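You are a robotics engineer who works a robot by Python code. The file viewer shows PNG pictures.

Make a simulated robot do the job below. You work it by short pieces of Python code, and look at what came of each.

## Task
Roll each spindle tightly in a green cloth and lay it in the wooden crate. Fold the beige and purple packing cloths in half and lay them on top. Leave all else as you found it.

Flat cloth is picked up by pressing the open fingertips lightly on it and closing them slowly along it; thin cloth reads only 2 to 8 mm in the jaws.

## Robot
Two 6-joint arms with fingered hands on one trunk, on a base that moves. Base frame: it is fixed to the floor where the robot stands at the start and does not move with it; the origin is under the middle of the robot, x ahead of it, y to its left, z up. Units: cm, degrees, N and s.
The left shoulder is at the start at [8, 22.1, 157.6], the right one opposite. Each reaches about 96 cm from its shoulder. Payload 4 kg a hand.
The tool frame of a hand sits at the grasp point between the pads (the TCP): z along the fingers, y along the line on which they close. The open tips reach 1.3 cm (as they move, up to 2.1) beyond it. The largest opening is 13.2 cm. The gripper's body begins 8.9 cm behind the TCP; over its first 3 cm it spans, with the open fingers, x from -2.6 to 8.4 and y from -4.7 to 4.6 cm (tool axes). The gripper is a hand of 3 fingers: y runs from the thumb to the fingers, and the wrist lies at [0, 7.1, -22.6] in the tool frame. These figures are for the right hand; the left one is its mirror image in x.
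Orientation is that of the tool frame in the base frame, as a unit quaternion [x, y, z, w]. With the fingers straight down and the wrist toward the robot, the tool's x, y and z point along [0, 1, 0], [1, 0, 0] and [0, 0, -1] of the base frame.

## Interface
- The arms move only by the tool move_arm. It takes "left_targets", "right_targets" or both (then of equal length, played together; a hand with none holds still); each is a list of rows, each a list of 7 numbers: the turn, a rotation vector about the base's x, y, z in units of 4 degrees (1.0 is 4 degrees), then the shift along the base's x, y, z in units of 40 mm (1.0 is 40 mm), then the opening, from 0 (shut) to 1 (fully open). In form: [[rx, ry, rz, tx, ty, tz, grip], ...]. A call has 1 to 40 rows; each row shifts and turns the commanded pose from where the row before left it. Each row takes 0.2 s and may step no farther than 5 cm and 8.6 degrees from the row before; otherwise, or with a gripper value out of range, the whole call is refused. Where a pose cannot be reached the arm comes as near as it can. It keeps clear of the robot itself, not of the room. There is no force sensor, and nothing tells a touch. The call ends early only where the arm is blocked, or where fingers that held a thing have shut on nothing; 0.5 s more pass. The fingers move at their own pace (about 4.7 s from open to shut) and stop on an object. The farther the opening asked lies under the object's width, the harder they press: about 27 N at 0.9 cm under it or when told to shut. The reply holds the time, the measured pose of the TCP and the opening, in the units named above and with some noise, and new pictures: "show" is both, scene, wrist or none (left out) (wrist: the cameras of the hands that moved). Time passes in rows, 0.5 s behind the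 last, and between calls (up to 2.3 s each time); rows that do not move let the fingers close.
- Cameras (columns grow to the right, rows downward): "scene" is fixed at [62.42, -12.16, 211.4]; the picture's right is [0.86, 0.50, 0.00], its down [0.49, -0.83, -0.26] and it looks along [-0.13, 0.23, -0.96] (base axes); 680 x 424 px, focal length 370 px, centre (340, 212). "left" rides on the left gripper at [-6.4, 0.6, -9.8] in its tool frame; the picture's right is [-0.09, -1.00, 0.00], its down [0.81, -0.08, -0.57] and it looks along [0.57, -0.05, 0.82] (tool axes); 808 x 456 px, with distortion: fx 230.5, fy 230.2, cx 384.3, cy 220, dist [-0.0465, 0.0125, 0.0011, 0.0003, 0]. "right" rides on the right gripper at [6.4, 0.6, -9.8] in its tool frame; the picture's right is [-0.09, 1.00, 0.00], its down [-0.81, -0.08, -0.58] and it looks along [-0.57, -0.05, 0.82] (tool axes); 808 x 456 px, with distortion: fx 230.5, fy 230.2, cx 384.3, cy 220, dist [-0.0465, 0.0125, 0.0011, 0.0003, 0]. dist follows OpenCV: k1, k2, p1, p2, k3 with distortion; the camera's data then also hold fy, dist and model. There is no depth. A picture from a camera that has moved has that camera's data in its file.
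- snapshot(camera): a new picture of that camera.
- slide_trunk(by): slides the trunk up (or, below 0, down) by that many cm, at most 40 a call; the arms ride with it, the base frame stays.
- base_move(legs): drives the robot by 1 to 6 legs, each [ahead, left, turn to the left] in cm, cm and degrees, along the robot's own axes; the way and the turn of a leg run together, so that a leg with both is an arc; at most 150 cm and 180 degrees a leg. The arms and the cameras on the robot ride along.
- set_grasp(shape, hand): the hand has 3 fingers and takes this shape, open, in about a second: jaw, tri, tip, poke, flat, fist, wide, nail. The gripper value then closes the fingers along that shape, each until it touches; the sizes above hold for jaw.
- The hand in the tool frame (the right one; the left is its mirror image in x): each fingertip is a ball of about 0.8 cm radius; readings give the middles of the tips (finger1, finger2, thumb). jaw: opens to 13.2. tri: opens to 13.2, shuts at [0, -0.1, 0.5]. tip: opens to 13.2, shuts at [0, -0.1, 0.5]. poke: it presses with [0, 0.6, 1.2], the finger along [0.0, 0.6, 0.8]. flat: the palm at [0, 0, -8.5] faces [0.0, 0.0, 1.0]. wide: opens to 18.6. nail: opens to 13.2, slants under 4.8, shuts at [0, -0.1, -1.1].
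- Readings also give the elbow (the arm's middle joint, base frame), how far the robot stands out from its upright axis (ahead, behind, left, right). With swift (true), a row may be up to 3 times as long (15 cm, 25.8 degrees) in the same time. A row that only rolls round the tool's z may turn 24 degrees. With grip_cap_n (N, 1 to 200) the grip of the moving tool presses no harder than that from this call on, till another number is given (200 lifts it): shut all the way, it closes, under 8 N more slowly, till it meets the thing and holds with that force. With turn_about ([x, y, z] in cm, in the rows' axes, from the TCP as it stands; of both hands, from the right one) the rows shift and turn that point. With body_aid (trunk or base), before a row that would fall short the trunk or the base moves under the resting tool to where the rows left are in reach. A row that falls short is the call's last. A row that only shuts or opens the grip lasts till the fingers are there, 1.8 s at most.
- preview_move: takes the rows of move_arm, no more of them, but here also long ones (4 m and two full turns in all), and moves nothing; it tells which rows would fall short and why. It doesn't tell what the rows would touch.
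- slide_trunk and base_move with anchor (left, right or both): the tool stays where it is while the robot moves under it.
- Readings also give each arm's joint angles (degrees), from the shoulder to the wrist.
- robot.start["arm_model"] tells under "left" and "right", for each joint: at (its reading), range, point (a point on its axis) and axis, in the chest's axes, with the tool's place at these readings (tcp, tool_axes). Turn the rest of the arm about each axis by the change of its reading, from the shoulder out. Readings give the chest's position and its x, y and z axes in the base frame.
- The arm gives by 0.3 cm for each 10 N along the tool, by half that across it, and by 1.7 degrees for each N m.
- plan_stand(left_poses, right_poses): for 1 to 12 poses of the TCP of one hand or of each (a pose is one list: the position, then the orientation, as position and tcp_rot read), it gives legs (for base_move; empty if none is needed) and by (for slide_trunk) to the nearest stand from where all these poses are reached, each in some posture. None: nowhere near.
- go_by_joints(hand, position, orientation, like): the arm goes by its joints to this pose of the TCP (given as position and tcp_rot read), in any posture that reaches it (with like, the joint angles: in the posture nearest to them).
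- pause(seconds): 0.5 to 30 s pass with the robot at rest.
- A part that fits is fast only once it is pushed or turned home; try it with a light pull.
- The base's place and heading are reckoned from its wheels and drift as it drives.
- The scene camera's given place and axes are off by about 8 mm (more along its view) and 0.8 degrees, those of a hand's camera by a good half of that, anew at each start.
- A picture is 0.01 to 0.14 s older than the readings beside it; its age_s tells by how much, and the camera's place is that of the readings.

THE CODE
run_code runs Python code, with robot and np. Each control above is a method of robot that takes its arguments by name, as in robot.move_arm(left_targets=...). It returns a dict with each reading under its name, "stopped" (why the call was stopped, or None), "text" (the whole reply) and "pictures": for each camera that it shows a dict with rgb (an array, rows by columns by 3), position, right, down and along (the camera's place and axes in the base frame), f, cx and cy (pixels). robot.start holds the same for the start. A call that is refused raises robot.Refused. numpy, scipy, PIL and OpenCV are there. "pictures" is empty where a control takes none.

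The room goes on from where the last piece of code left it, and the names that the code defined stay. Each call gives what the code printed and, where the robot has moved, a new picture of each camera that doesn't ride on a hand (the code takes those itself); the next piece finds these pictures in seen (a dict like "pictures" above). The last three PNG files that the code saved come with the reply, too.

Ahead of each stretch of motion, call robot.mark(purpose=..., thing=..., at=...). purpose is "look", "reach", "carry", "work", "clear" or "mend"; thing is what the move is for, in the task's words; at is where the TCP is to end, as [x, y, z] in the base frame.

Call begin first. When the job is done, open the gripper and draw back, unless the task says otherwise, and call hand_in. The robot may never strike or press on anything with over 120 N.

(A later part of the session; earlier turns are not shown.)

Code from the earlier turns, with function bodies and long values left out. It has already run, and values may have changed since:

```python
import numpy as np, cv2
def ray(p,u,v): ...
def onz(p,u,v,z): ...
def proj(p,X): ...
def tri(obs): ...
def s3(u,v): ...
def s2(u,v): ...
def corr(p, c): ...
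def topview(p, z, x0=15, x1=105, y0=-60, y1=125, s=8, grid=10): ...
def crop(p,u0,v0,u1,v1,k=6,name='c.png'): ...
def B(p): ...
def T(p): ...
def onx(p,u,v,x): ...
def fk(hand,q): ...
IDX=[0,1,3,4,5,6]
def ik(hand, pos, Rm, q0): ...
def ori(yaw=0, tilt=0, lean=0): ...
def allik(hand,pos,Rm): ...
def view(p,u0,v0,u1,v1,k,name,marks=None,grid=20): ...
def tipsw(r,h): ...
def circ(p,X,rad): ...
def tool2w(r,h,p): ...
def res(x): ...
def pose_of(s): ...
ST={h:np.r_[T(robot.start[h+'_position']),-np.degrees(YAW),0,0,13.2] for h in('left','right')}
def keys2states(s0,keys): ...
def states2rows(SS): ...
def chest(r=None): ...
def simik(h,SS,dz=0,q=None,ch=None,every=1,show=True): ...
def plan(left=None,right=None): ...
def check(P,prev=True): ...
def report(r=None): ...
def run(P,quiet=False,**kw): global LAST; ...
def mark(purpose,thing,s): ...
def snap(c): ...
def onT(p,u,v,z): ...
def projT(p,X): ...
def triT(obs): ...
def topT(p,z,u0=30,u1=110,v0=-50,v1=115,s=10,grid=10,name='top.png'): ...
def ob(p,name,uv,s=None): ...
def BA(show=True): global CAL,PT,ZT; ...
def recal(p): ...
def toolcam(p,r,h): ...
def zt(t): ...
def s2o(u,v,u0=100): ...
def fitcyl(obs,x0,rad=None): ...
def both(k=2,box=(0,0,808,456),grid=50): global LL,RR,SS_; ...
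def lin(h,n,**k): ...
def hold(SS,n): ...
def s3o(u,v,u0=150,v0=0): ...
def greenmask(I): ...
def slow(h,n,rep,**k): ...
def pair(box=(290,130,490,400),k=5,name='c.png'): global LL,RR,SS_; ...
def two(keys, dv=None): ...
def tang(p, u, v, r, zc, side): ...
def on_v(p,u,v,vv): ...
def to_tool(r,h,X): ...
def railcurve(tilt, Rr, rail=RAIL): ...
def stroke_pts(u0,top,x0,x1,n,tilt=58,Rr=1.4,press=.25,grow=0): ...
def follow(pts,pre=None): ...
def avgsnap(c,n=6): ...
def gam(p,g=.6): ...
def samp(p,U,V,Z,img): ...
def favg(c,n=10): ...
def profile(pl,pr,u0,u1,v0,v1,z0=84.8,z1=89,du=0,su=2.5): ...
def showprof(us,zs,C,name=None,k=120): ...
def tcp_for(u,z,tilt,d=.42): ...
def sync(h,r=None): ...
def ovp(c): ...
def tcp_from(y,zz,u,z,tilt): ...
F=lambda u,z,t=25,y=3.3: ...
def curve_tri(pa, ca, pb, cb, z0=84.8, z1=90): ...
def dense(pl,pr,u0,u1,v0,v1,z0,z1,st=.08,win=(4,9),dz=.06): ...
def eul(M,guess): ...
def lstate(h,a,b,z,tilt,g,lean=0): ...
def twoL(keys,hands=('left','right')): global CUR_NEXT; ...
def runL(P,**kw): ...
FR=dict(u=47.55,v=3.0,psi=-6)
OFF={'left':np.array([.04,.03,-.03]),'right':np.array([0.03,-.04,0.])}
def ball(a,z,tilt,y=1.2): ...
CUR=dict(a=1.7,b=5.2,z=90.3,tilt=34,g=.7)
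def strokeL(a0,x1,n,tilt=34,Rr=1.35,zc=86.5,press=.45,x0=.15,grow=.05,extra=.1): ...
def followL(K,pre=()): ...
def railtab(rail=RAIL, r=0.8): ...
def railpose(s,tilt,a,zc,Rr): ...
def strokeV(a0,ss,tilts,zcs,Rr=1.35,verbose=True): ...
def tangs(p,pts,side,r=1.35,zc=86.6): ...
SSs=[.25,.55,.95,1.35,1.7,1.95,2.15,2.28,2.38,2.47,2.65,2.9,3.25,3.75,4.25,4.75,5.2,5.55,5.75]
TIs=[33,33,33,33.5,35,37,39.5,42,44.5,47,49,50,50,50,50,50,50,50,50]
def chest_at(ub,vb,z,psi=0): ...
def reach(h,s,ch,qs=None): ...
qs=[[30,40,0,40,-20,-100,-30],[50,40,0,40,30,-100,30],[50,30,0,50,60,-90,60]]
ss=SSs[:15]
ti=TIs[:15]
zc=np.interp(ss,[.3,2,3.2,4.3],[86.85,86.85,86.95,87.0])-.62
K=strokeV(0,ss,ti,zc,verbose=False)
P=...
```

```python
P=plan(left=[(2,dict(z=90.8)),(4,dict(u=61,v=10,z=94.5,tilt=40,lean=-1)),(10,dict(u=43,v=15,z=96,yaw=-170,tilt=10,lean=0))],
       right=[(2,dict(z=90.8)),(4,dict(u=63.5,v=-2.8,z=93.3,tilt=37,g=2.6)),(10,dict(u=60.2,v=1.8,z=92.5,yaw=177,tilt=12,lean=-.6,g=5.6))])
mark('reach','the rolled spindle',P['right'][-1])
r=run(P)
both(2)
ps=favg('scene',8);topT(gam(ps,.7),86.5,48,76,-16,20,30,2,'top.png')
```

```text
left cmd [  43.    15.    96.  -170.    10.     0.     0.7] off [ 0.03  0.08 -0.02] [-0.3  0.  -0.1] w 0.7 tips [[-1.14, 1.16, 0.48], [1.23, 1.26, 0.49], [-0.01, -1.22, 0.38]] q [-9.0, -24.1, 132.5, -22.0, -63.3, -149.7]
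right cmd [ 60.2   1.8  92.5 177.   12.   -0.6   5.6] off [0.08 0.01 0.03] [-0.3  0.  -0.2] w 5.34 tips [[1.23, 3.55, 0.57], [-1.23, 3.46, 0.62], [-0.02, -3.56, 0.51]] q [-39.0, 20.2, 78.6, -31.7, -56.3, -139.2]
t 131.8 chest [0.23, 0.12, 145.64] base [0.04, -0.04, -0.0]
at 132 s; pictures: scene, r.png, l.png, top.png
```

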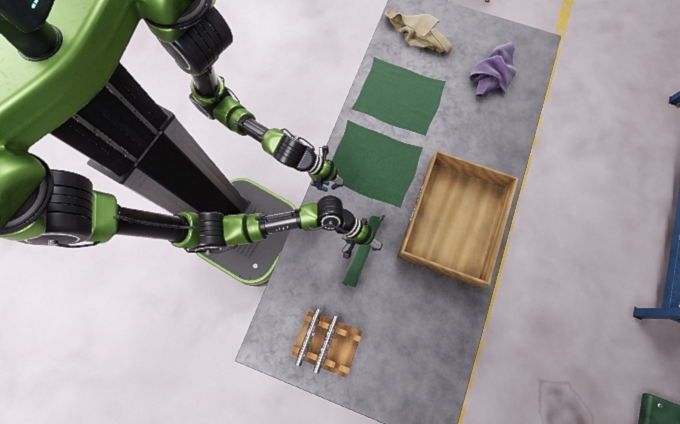

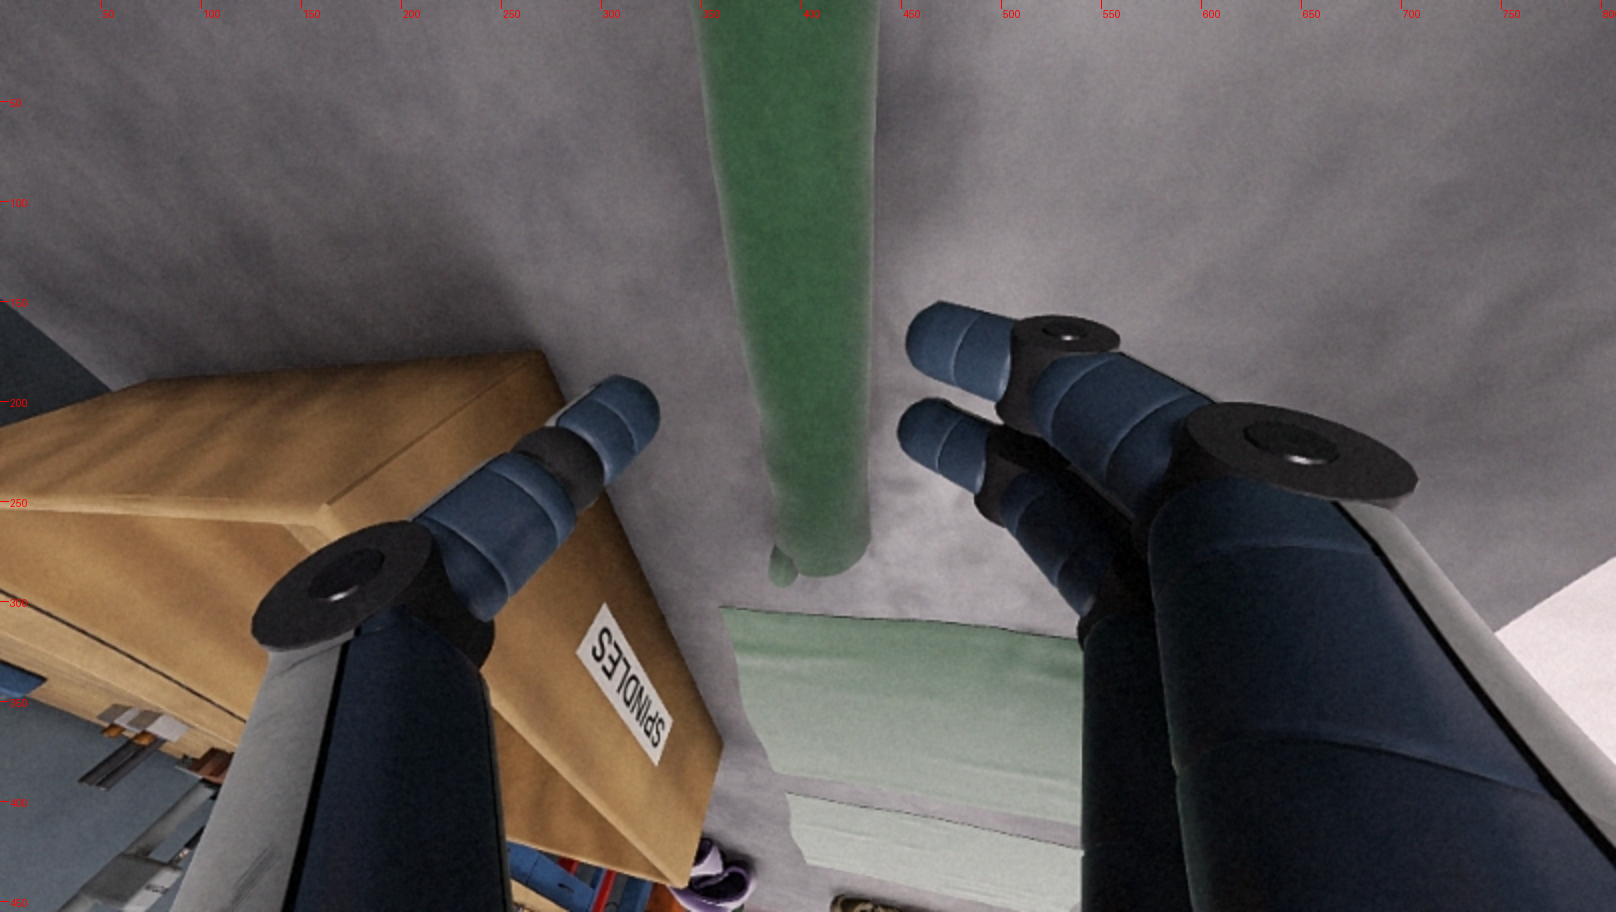

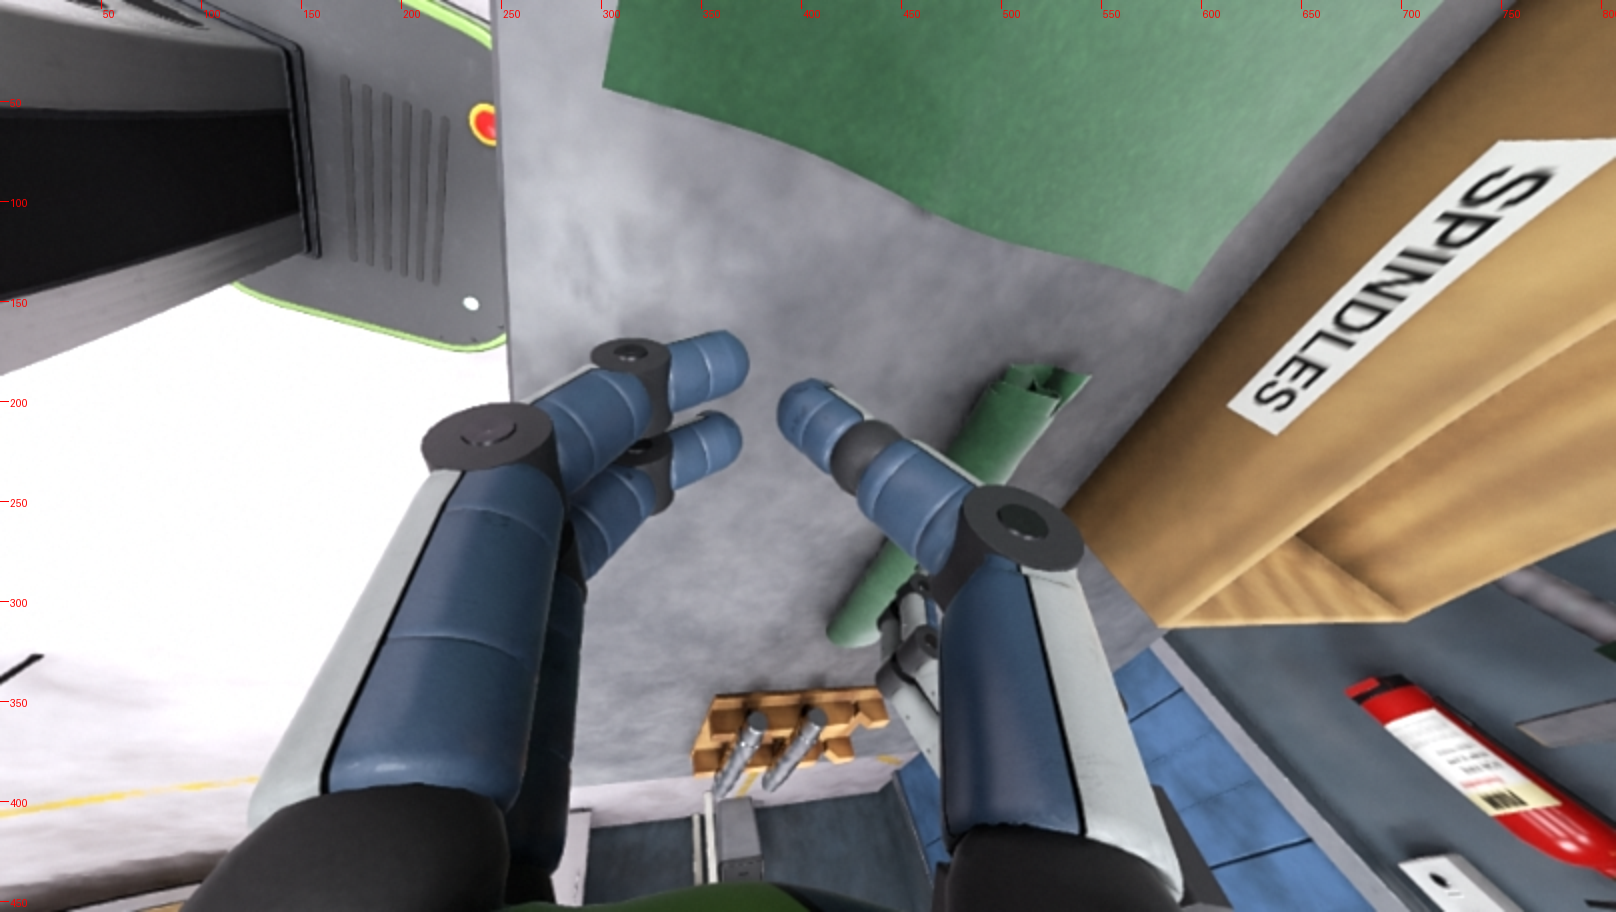

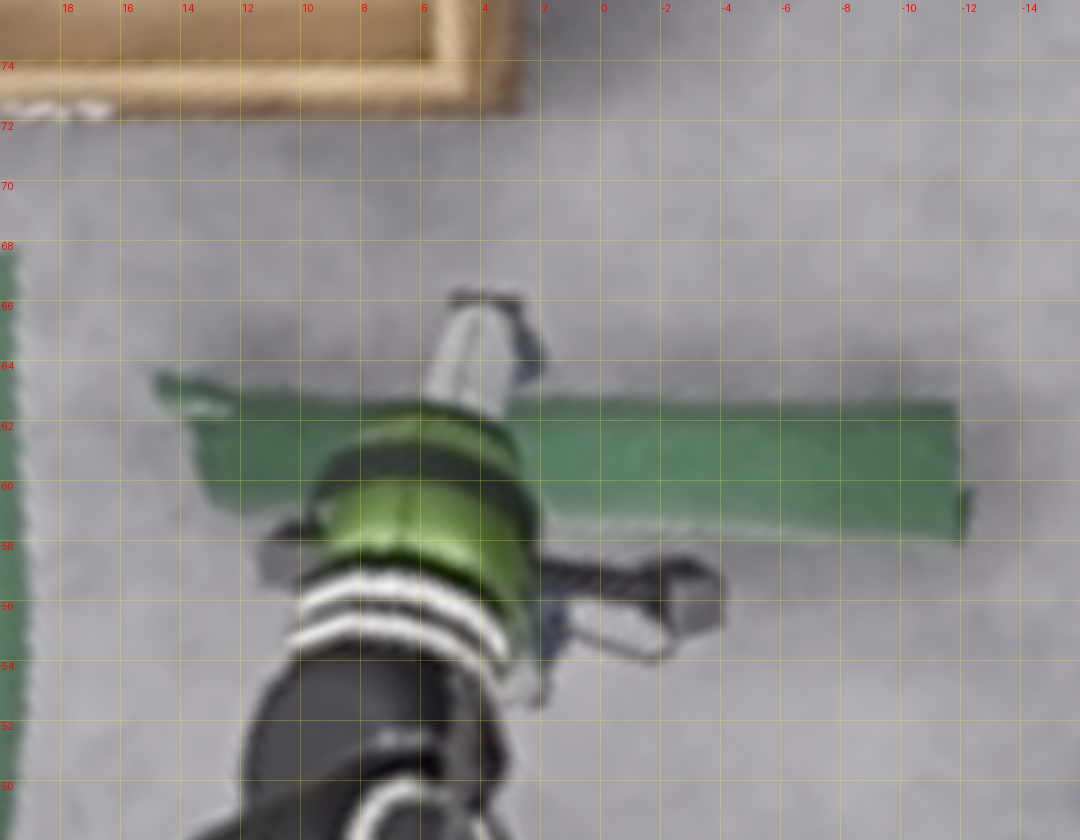

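```python
tangs(RR,[(879,5),(873,200),(870,400),(869,530)],-1,1.9,86.9)
tangs(RR,[(694,5),(722,200),(757,400),(776,530)],1,1.9,86.9)
tangs(LL,[(995,380),(950,445),(885,545),(828,630)],-1,1.9,86.9)
tangs(LL,[(1058,410),(1008,482)],1,1.9,86.9)
# crate floor height from the scene camera
view(gam(ps,.8),390,140,530,300,7,'c.png',grid=10)
```

```text
[(60.19, -5.4), (60.43, -1.4), (60.65, 4.8), (60.81, 11.1)]
[(60.54, -6.0), (60.7, -1.9), (60.72, 4.4), (60.91, 10.6)]
[(60.43, 12.8), (60.11, 8.1), (59.9, -1.2), (59.55, -12.3)]
[(59.98, 13.0), (60.2, 7.9)]
at 132 s; pictures: c.png
```

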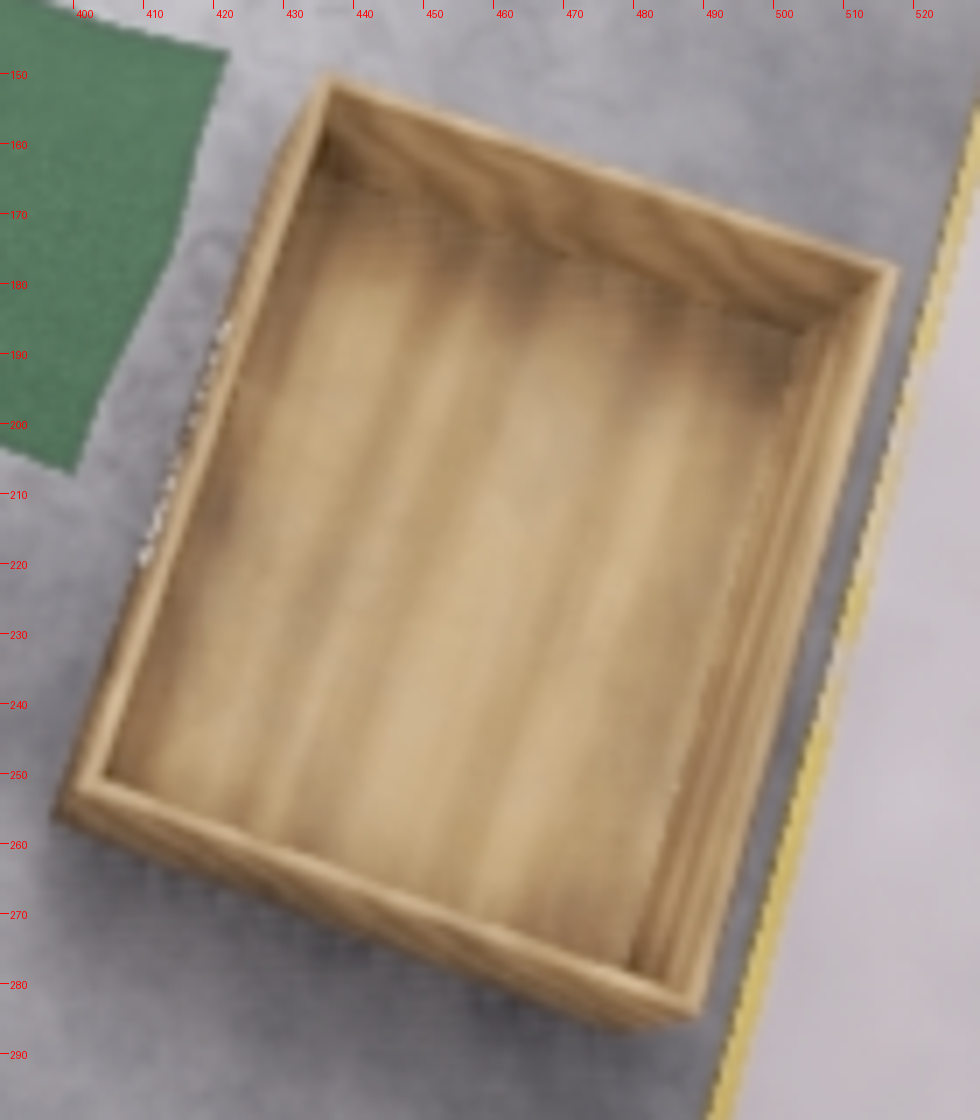

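```python
o=OFF['right']
g=dict(u=60.55-.06,v=1.9,z=86.92,yaw=178.5,tilt=7,lean=0)
P=plan(right=[(7,g)])
a=P['right'];ST0=ST['right'].copy()
b=np.linspace(a[-1],a[-1]+[0,0,-.12,0,0,0,-3.7],8)[1:]
P['right']=np.vstack([a,b,b[-1:],b[-1:]])
check(P,False)
mark('reach','the rolled spindle',P['right'][-1])
r=run(P)
both(2)
```

```text
right 16 rows, max turn 1.1, max shift 1.2
right ik err max 0.00 at 12 min [ -39.   20.   65.  -31.  -56. -139.] max [ -37.   24.   78.  -28.  -49. -139.] step [0. 1. 3. 1. 1. 0.] end [ -37.   24.   65.  -28.  -49. -139.]
left cmd [  43.    15.    96.  -170.    10.     0.     0.7] off [ 0.01  0.06 -0.01] [-0.3  0.  -0.1] w 0.7 tips [[-1.14, 1.16, 0.48], [1.23, 1.26, 0.49], [-0.01, -1.22, 0.38]] q [-9.0, -24.0, 132.5, -22.0, -63.3, -149.7]
right cmd [ 60.49   1.9   86.8  178.5    7.     0.     1.9 ] off [0.05 0.05 0.17] [-0.2 -0.1  0. ] w 2.92 tips [[1.16, 2.22, 0.39], [-1.14, 2.25, 0.41], [-0.02, -1.87, 0.21]] q [-37.5, 23.4, 66.0, -28.8, -50.0, -139.0]
t 135.8 chest [0.17, 0.1, 145.64] base [0.04, -0.04, -0.0]
at 136 s; pictures: scene, r.png, l.png
```

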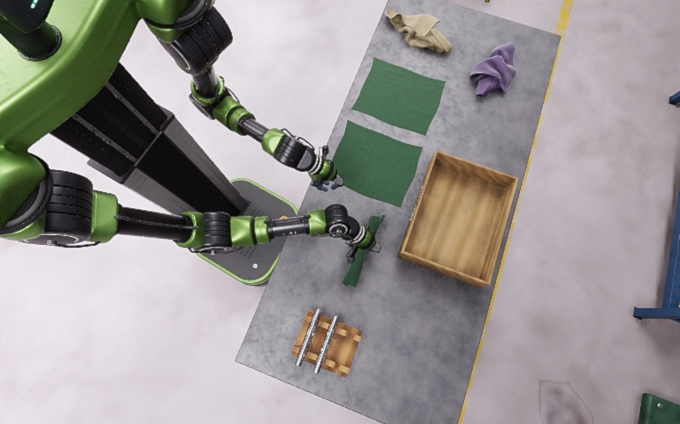

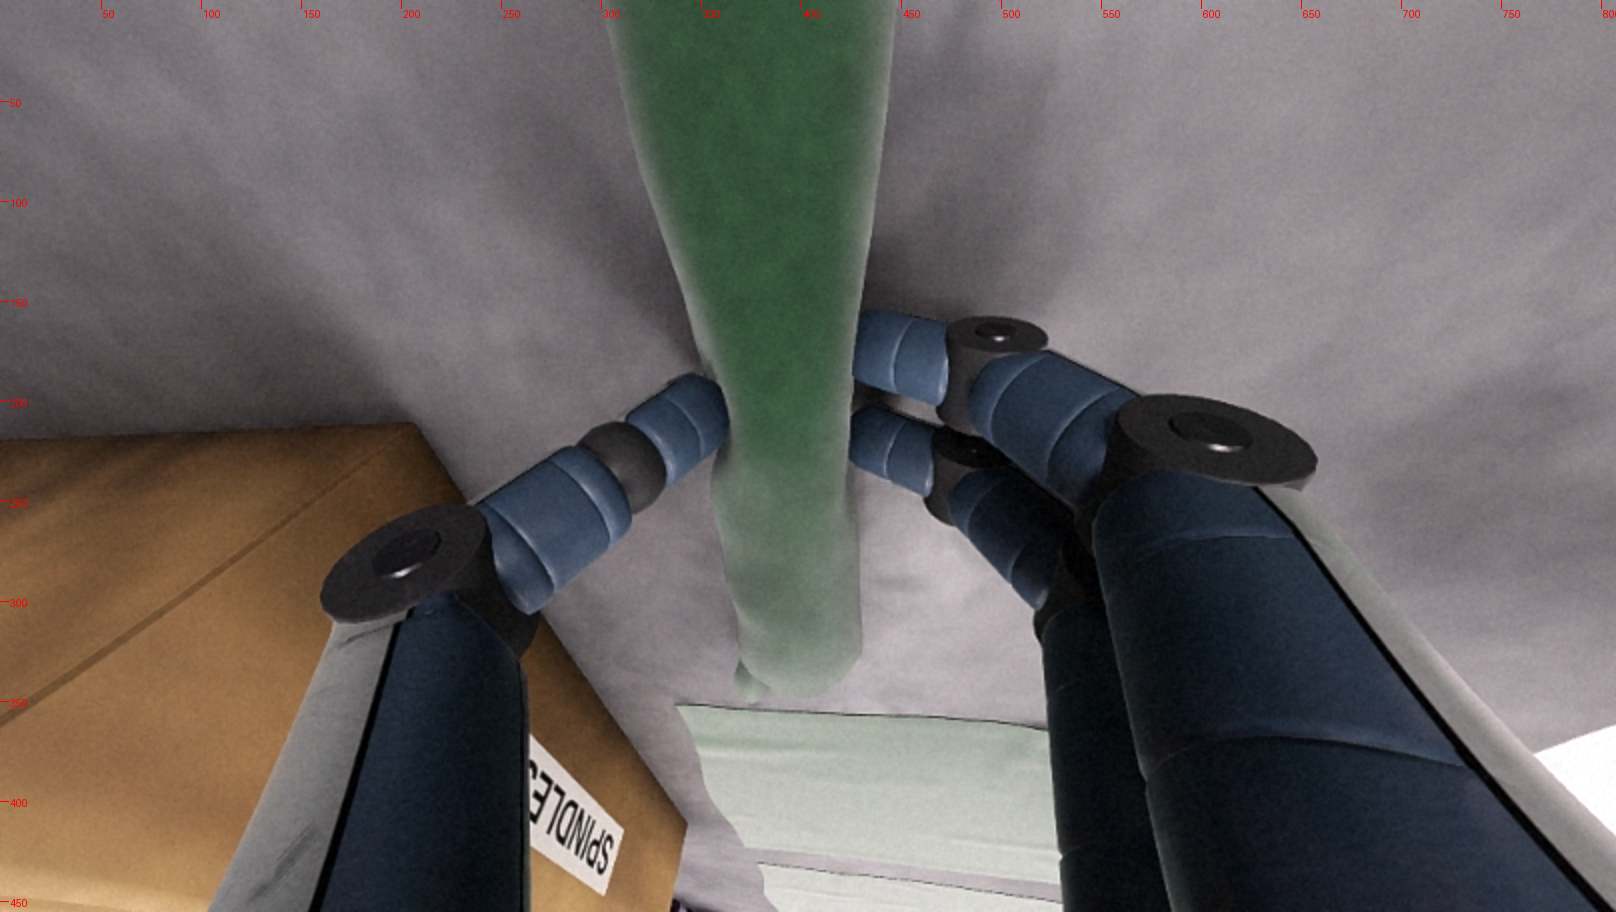

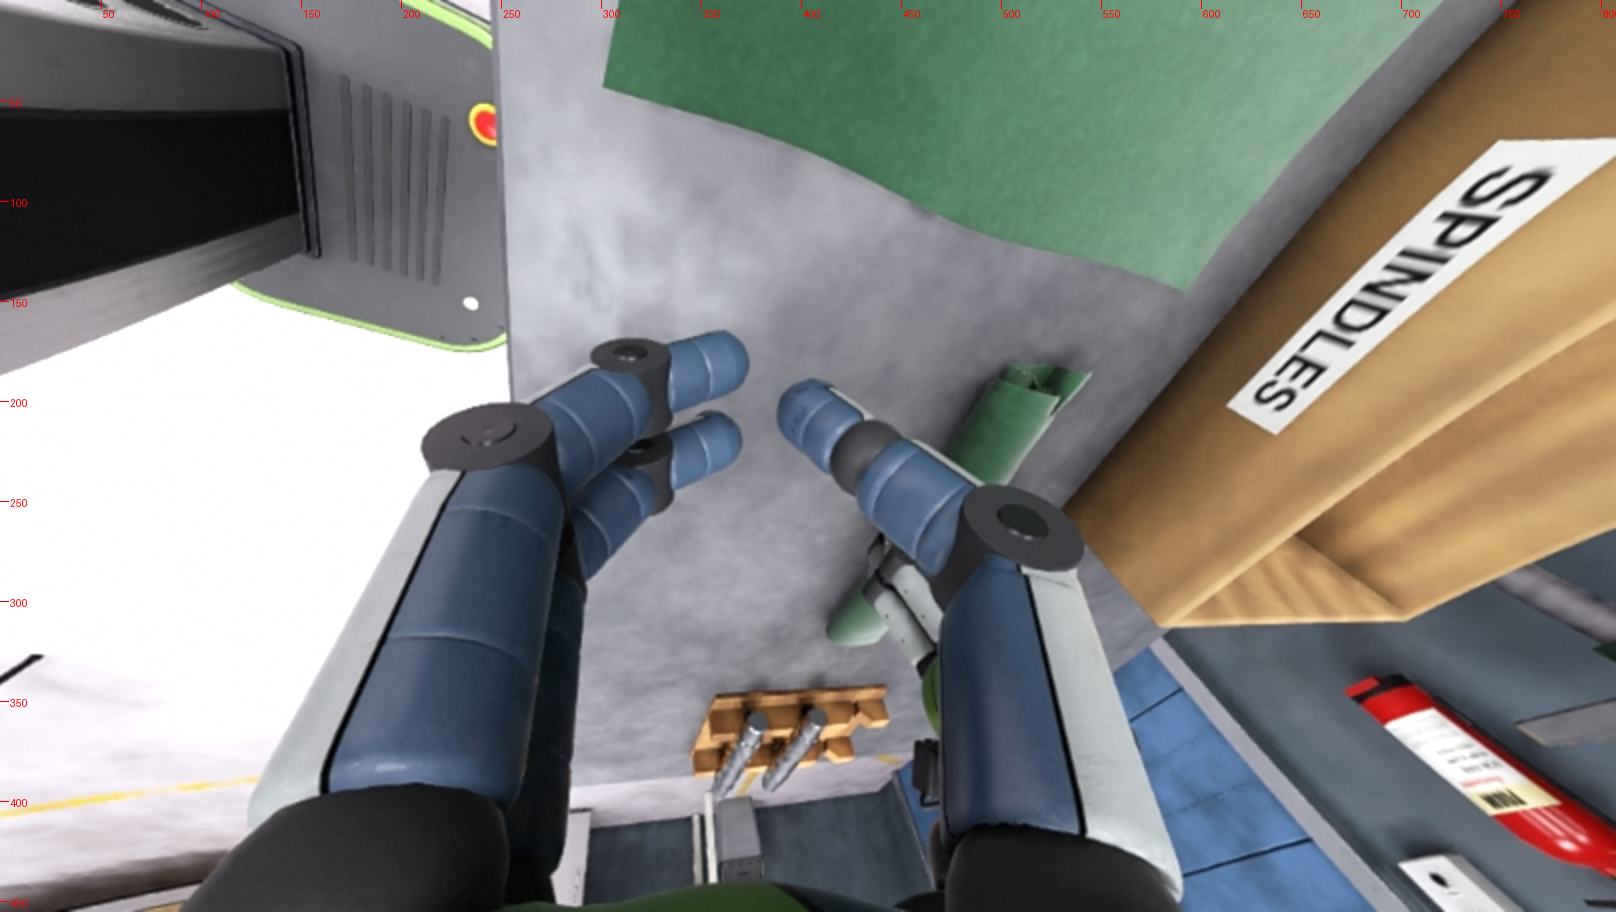

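```python
P=plan(right=[(2,dict(z=87.1,g=1.2)),(4,dict(z=90,u=60.2))])
mark('carry','the rolled spindle, to the crate',[93,22,88])
r=run(P)
both(2)
```

```text
left cmd [  43.    15.    96.  -170.    10.     0.     0.7] off [-0.01  0.09  0.  ] [-0.3  0.  -0.1] w 0.7 tips [[-1.14, 1.16, 0.48], [1.23, 1.26, 0.49], [-0.01, -1.22, 0.38]] q [-9.0, -24.1, 132.5, -22.0, -63.3, -149.6]
right cmd [ 60.2   1.9  90.  178.5   7.    0.    1.2] off [0.09 0.06 0.23] [-0.3 -0.1 -0.1] w 0.86 tips [[1.26, 0.81, 0.27], [-1.21, 0.71, 0.31], [0.03, -0.44, -0.02]] q [-37.7, 22.6, 72.7, -26.8, -55.4, -142.3]
t 137.7 chest [0.21, 0.12, 145.65] base [0.04, -0.04, -0.0]
at 138 s; pictures: scene, r.png, l.png
```

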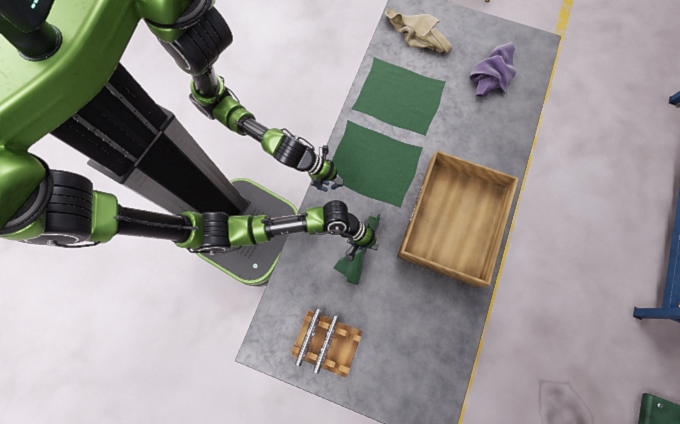

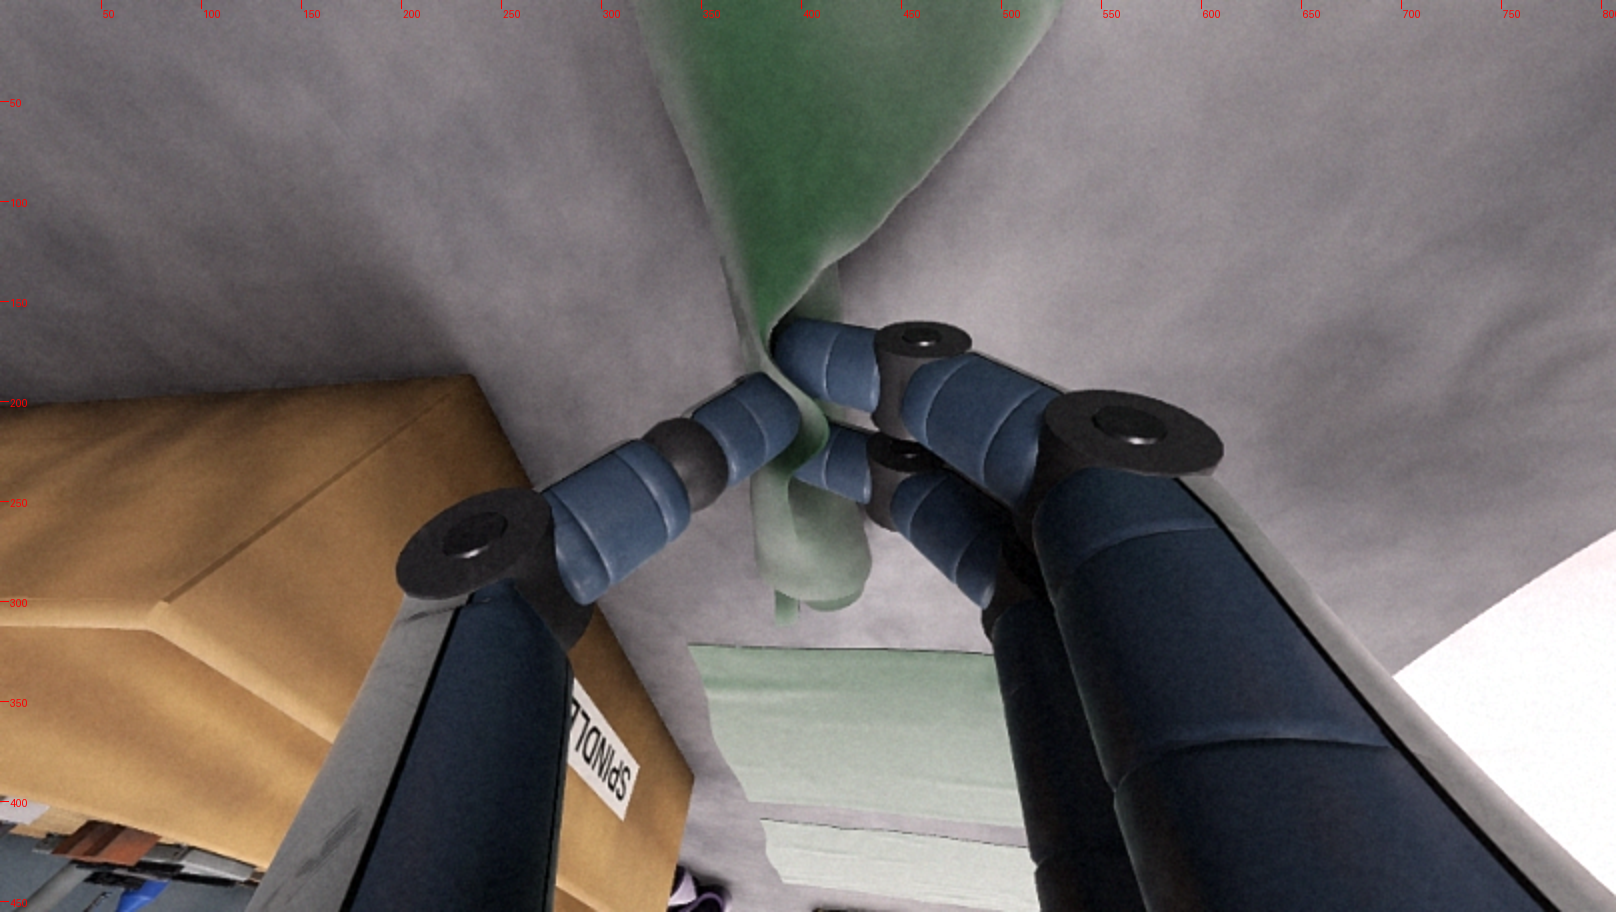

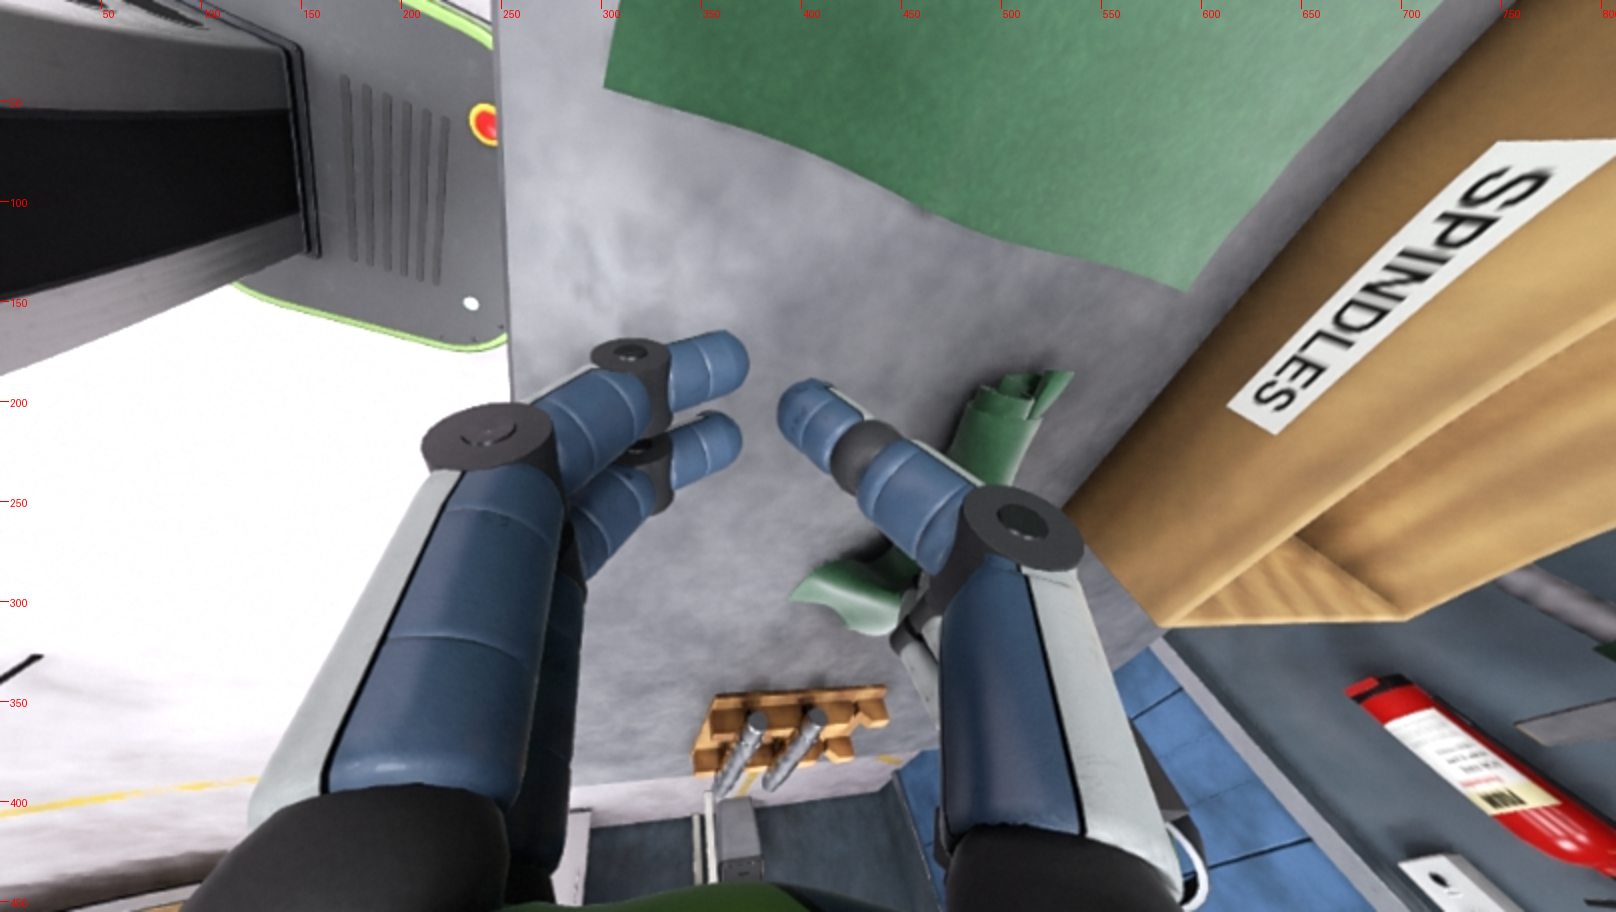

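```python
ps=favg('scene',8);topT(gam(ps,.7),86.5,48,76,-16,20,30,2,'top.png')
pl=favg('left',8);pr=favg('right',8)
view(gam(pl,.7),370,165,560,335,7,'l.png',grid=20)
view(gam(pr,.7),280,0,560,330,4,'r.png',grid=20)
```

```text
at 139 s; pictures: top.png, l.png, r.png
```

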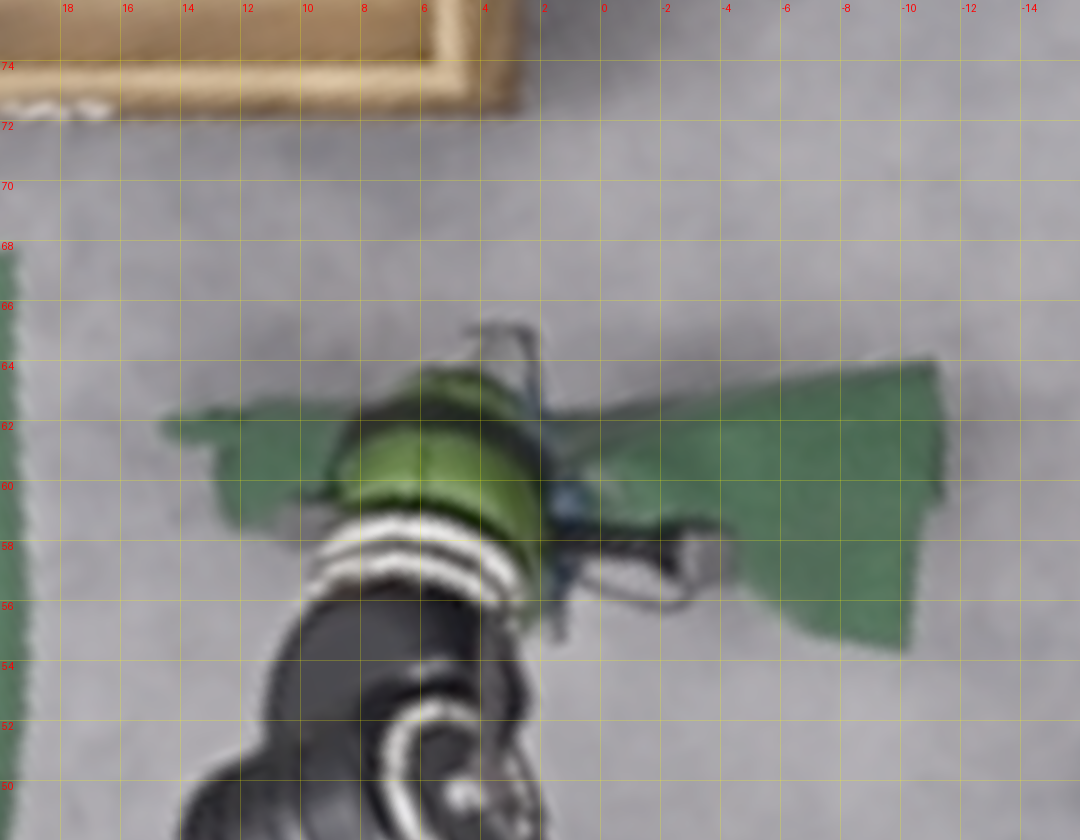

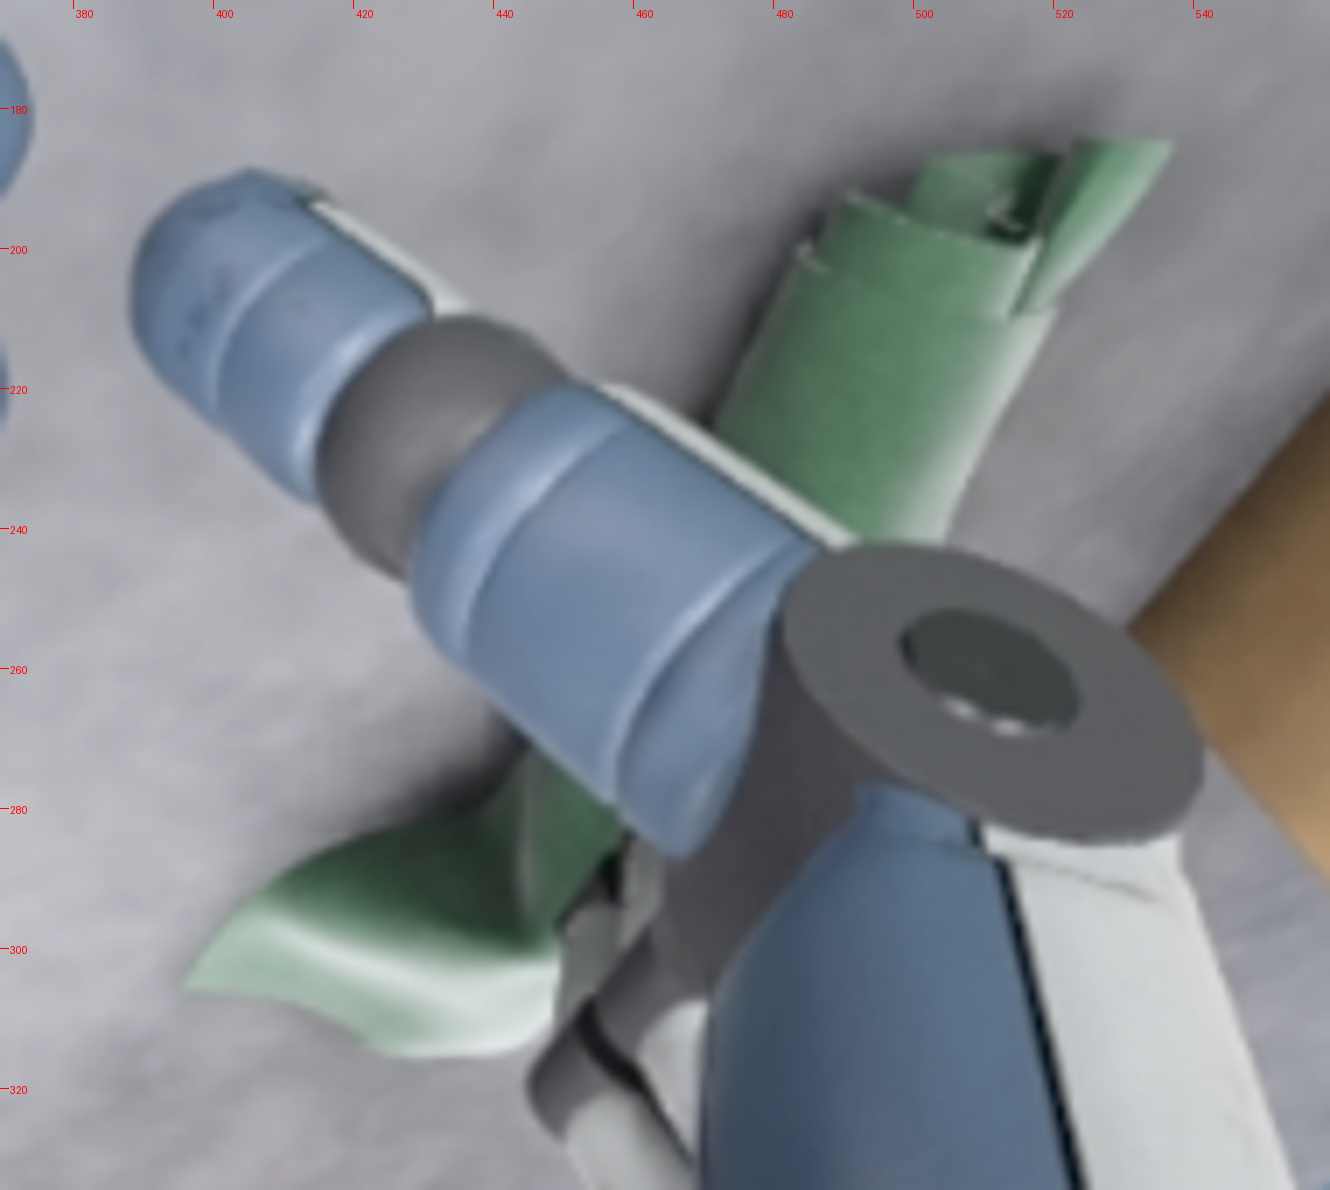

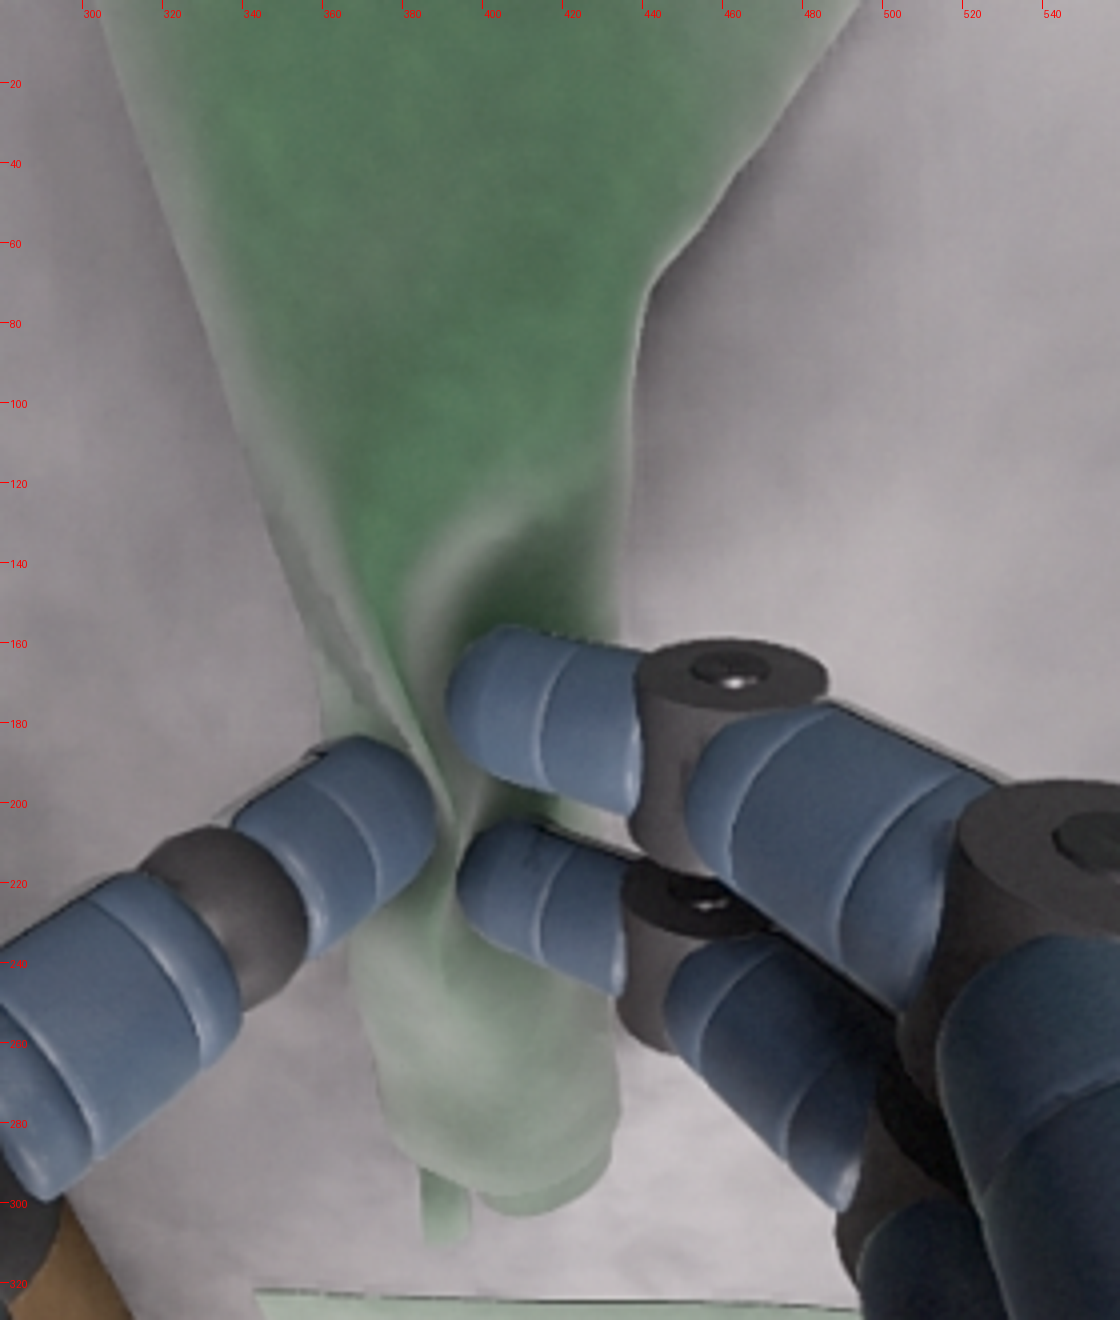

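```python
P=plan(right=[(8,dict(u=59,v=-3.2,z=94,tilt=4,g=5))])
mark('mend','the rolled spindle',P['right'][-1])
r=run(P)
both(2)
ps=favg('scene',8);topT(gam(ps,.7),86.5,48,76,-16,20,30,2,'top.png')
```

```text
left cmd [  43.    15.    96.  -170.    10.     0.     0.7] off [ 0.04 -0.   -0.08] [-0.3  0.  -0.1] w 0.7 tips [[-1.14, 1.16, 0.48], [1.23, 1.26, 0.49], [-0.01, -1.22, 0.38]] q [-9.1, -24.1, 132.4, -22.2, -63.3, -149.5]
right cmd [ 59.   -3.2  94.  178.5   4.    0.    5. ] off [ 0.11 -0.01  0.  ] [ 0.1  0.1 -0. ] w 4.91 tips [[1.17, 3.33, 0.5], [-1.23, 3.33, 0.56], [-0.08, -3.41, 0.38]] q [-32.4, 19.1, 85.0, -18.9, -64.2, -152.8]
t 140.6 chest [0.24, 0.09, 145.64] base [0.04, -0.04, -0.0]
at 141 s; pictures: scene, r.png, l.png, top.png
```

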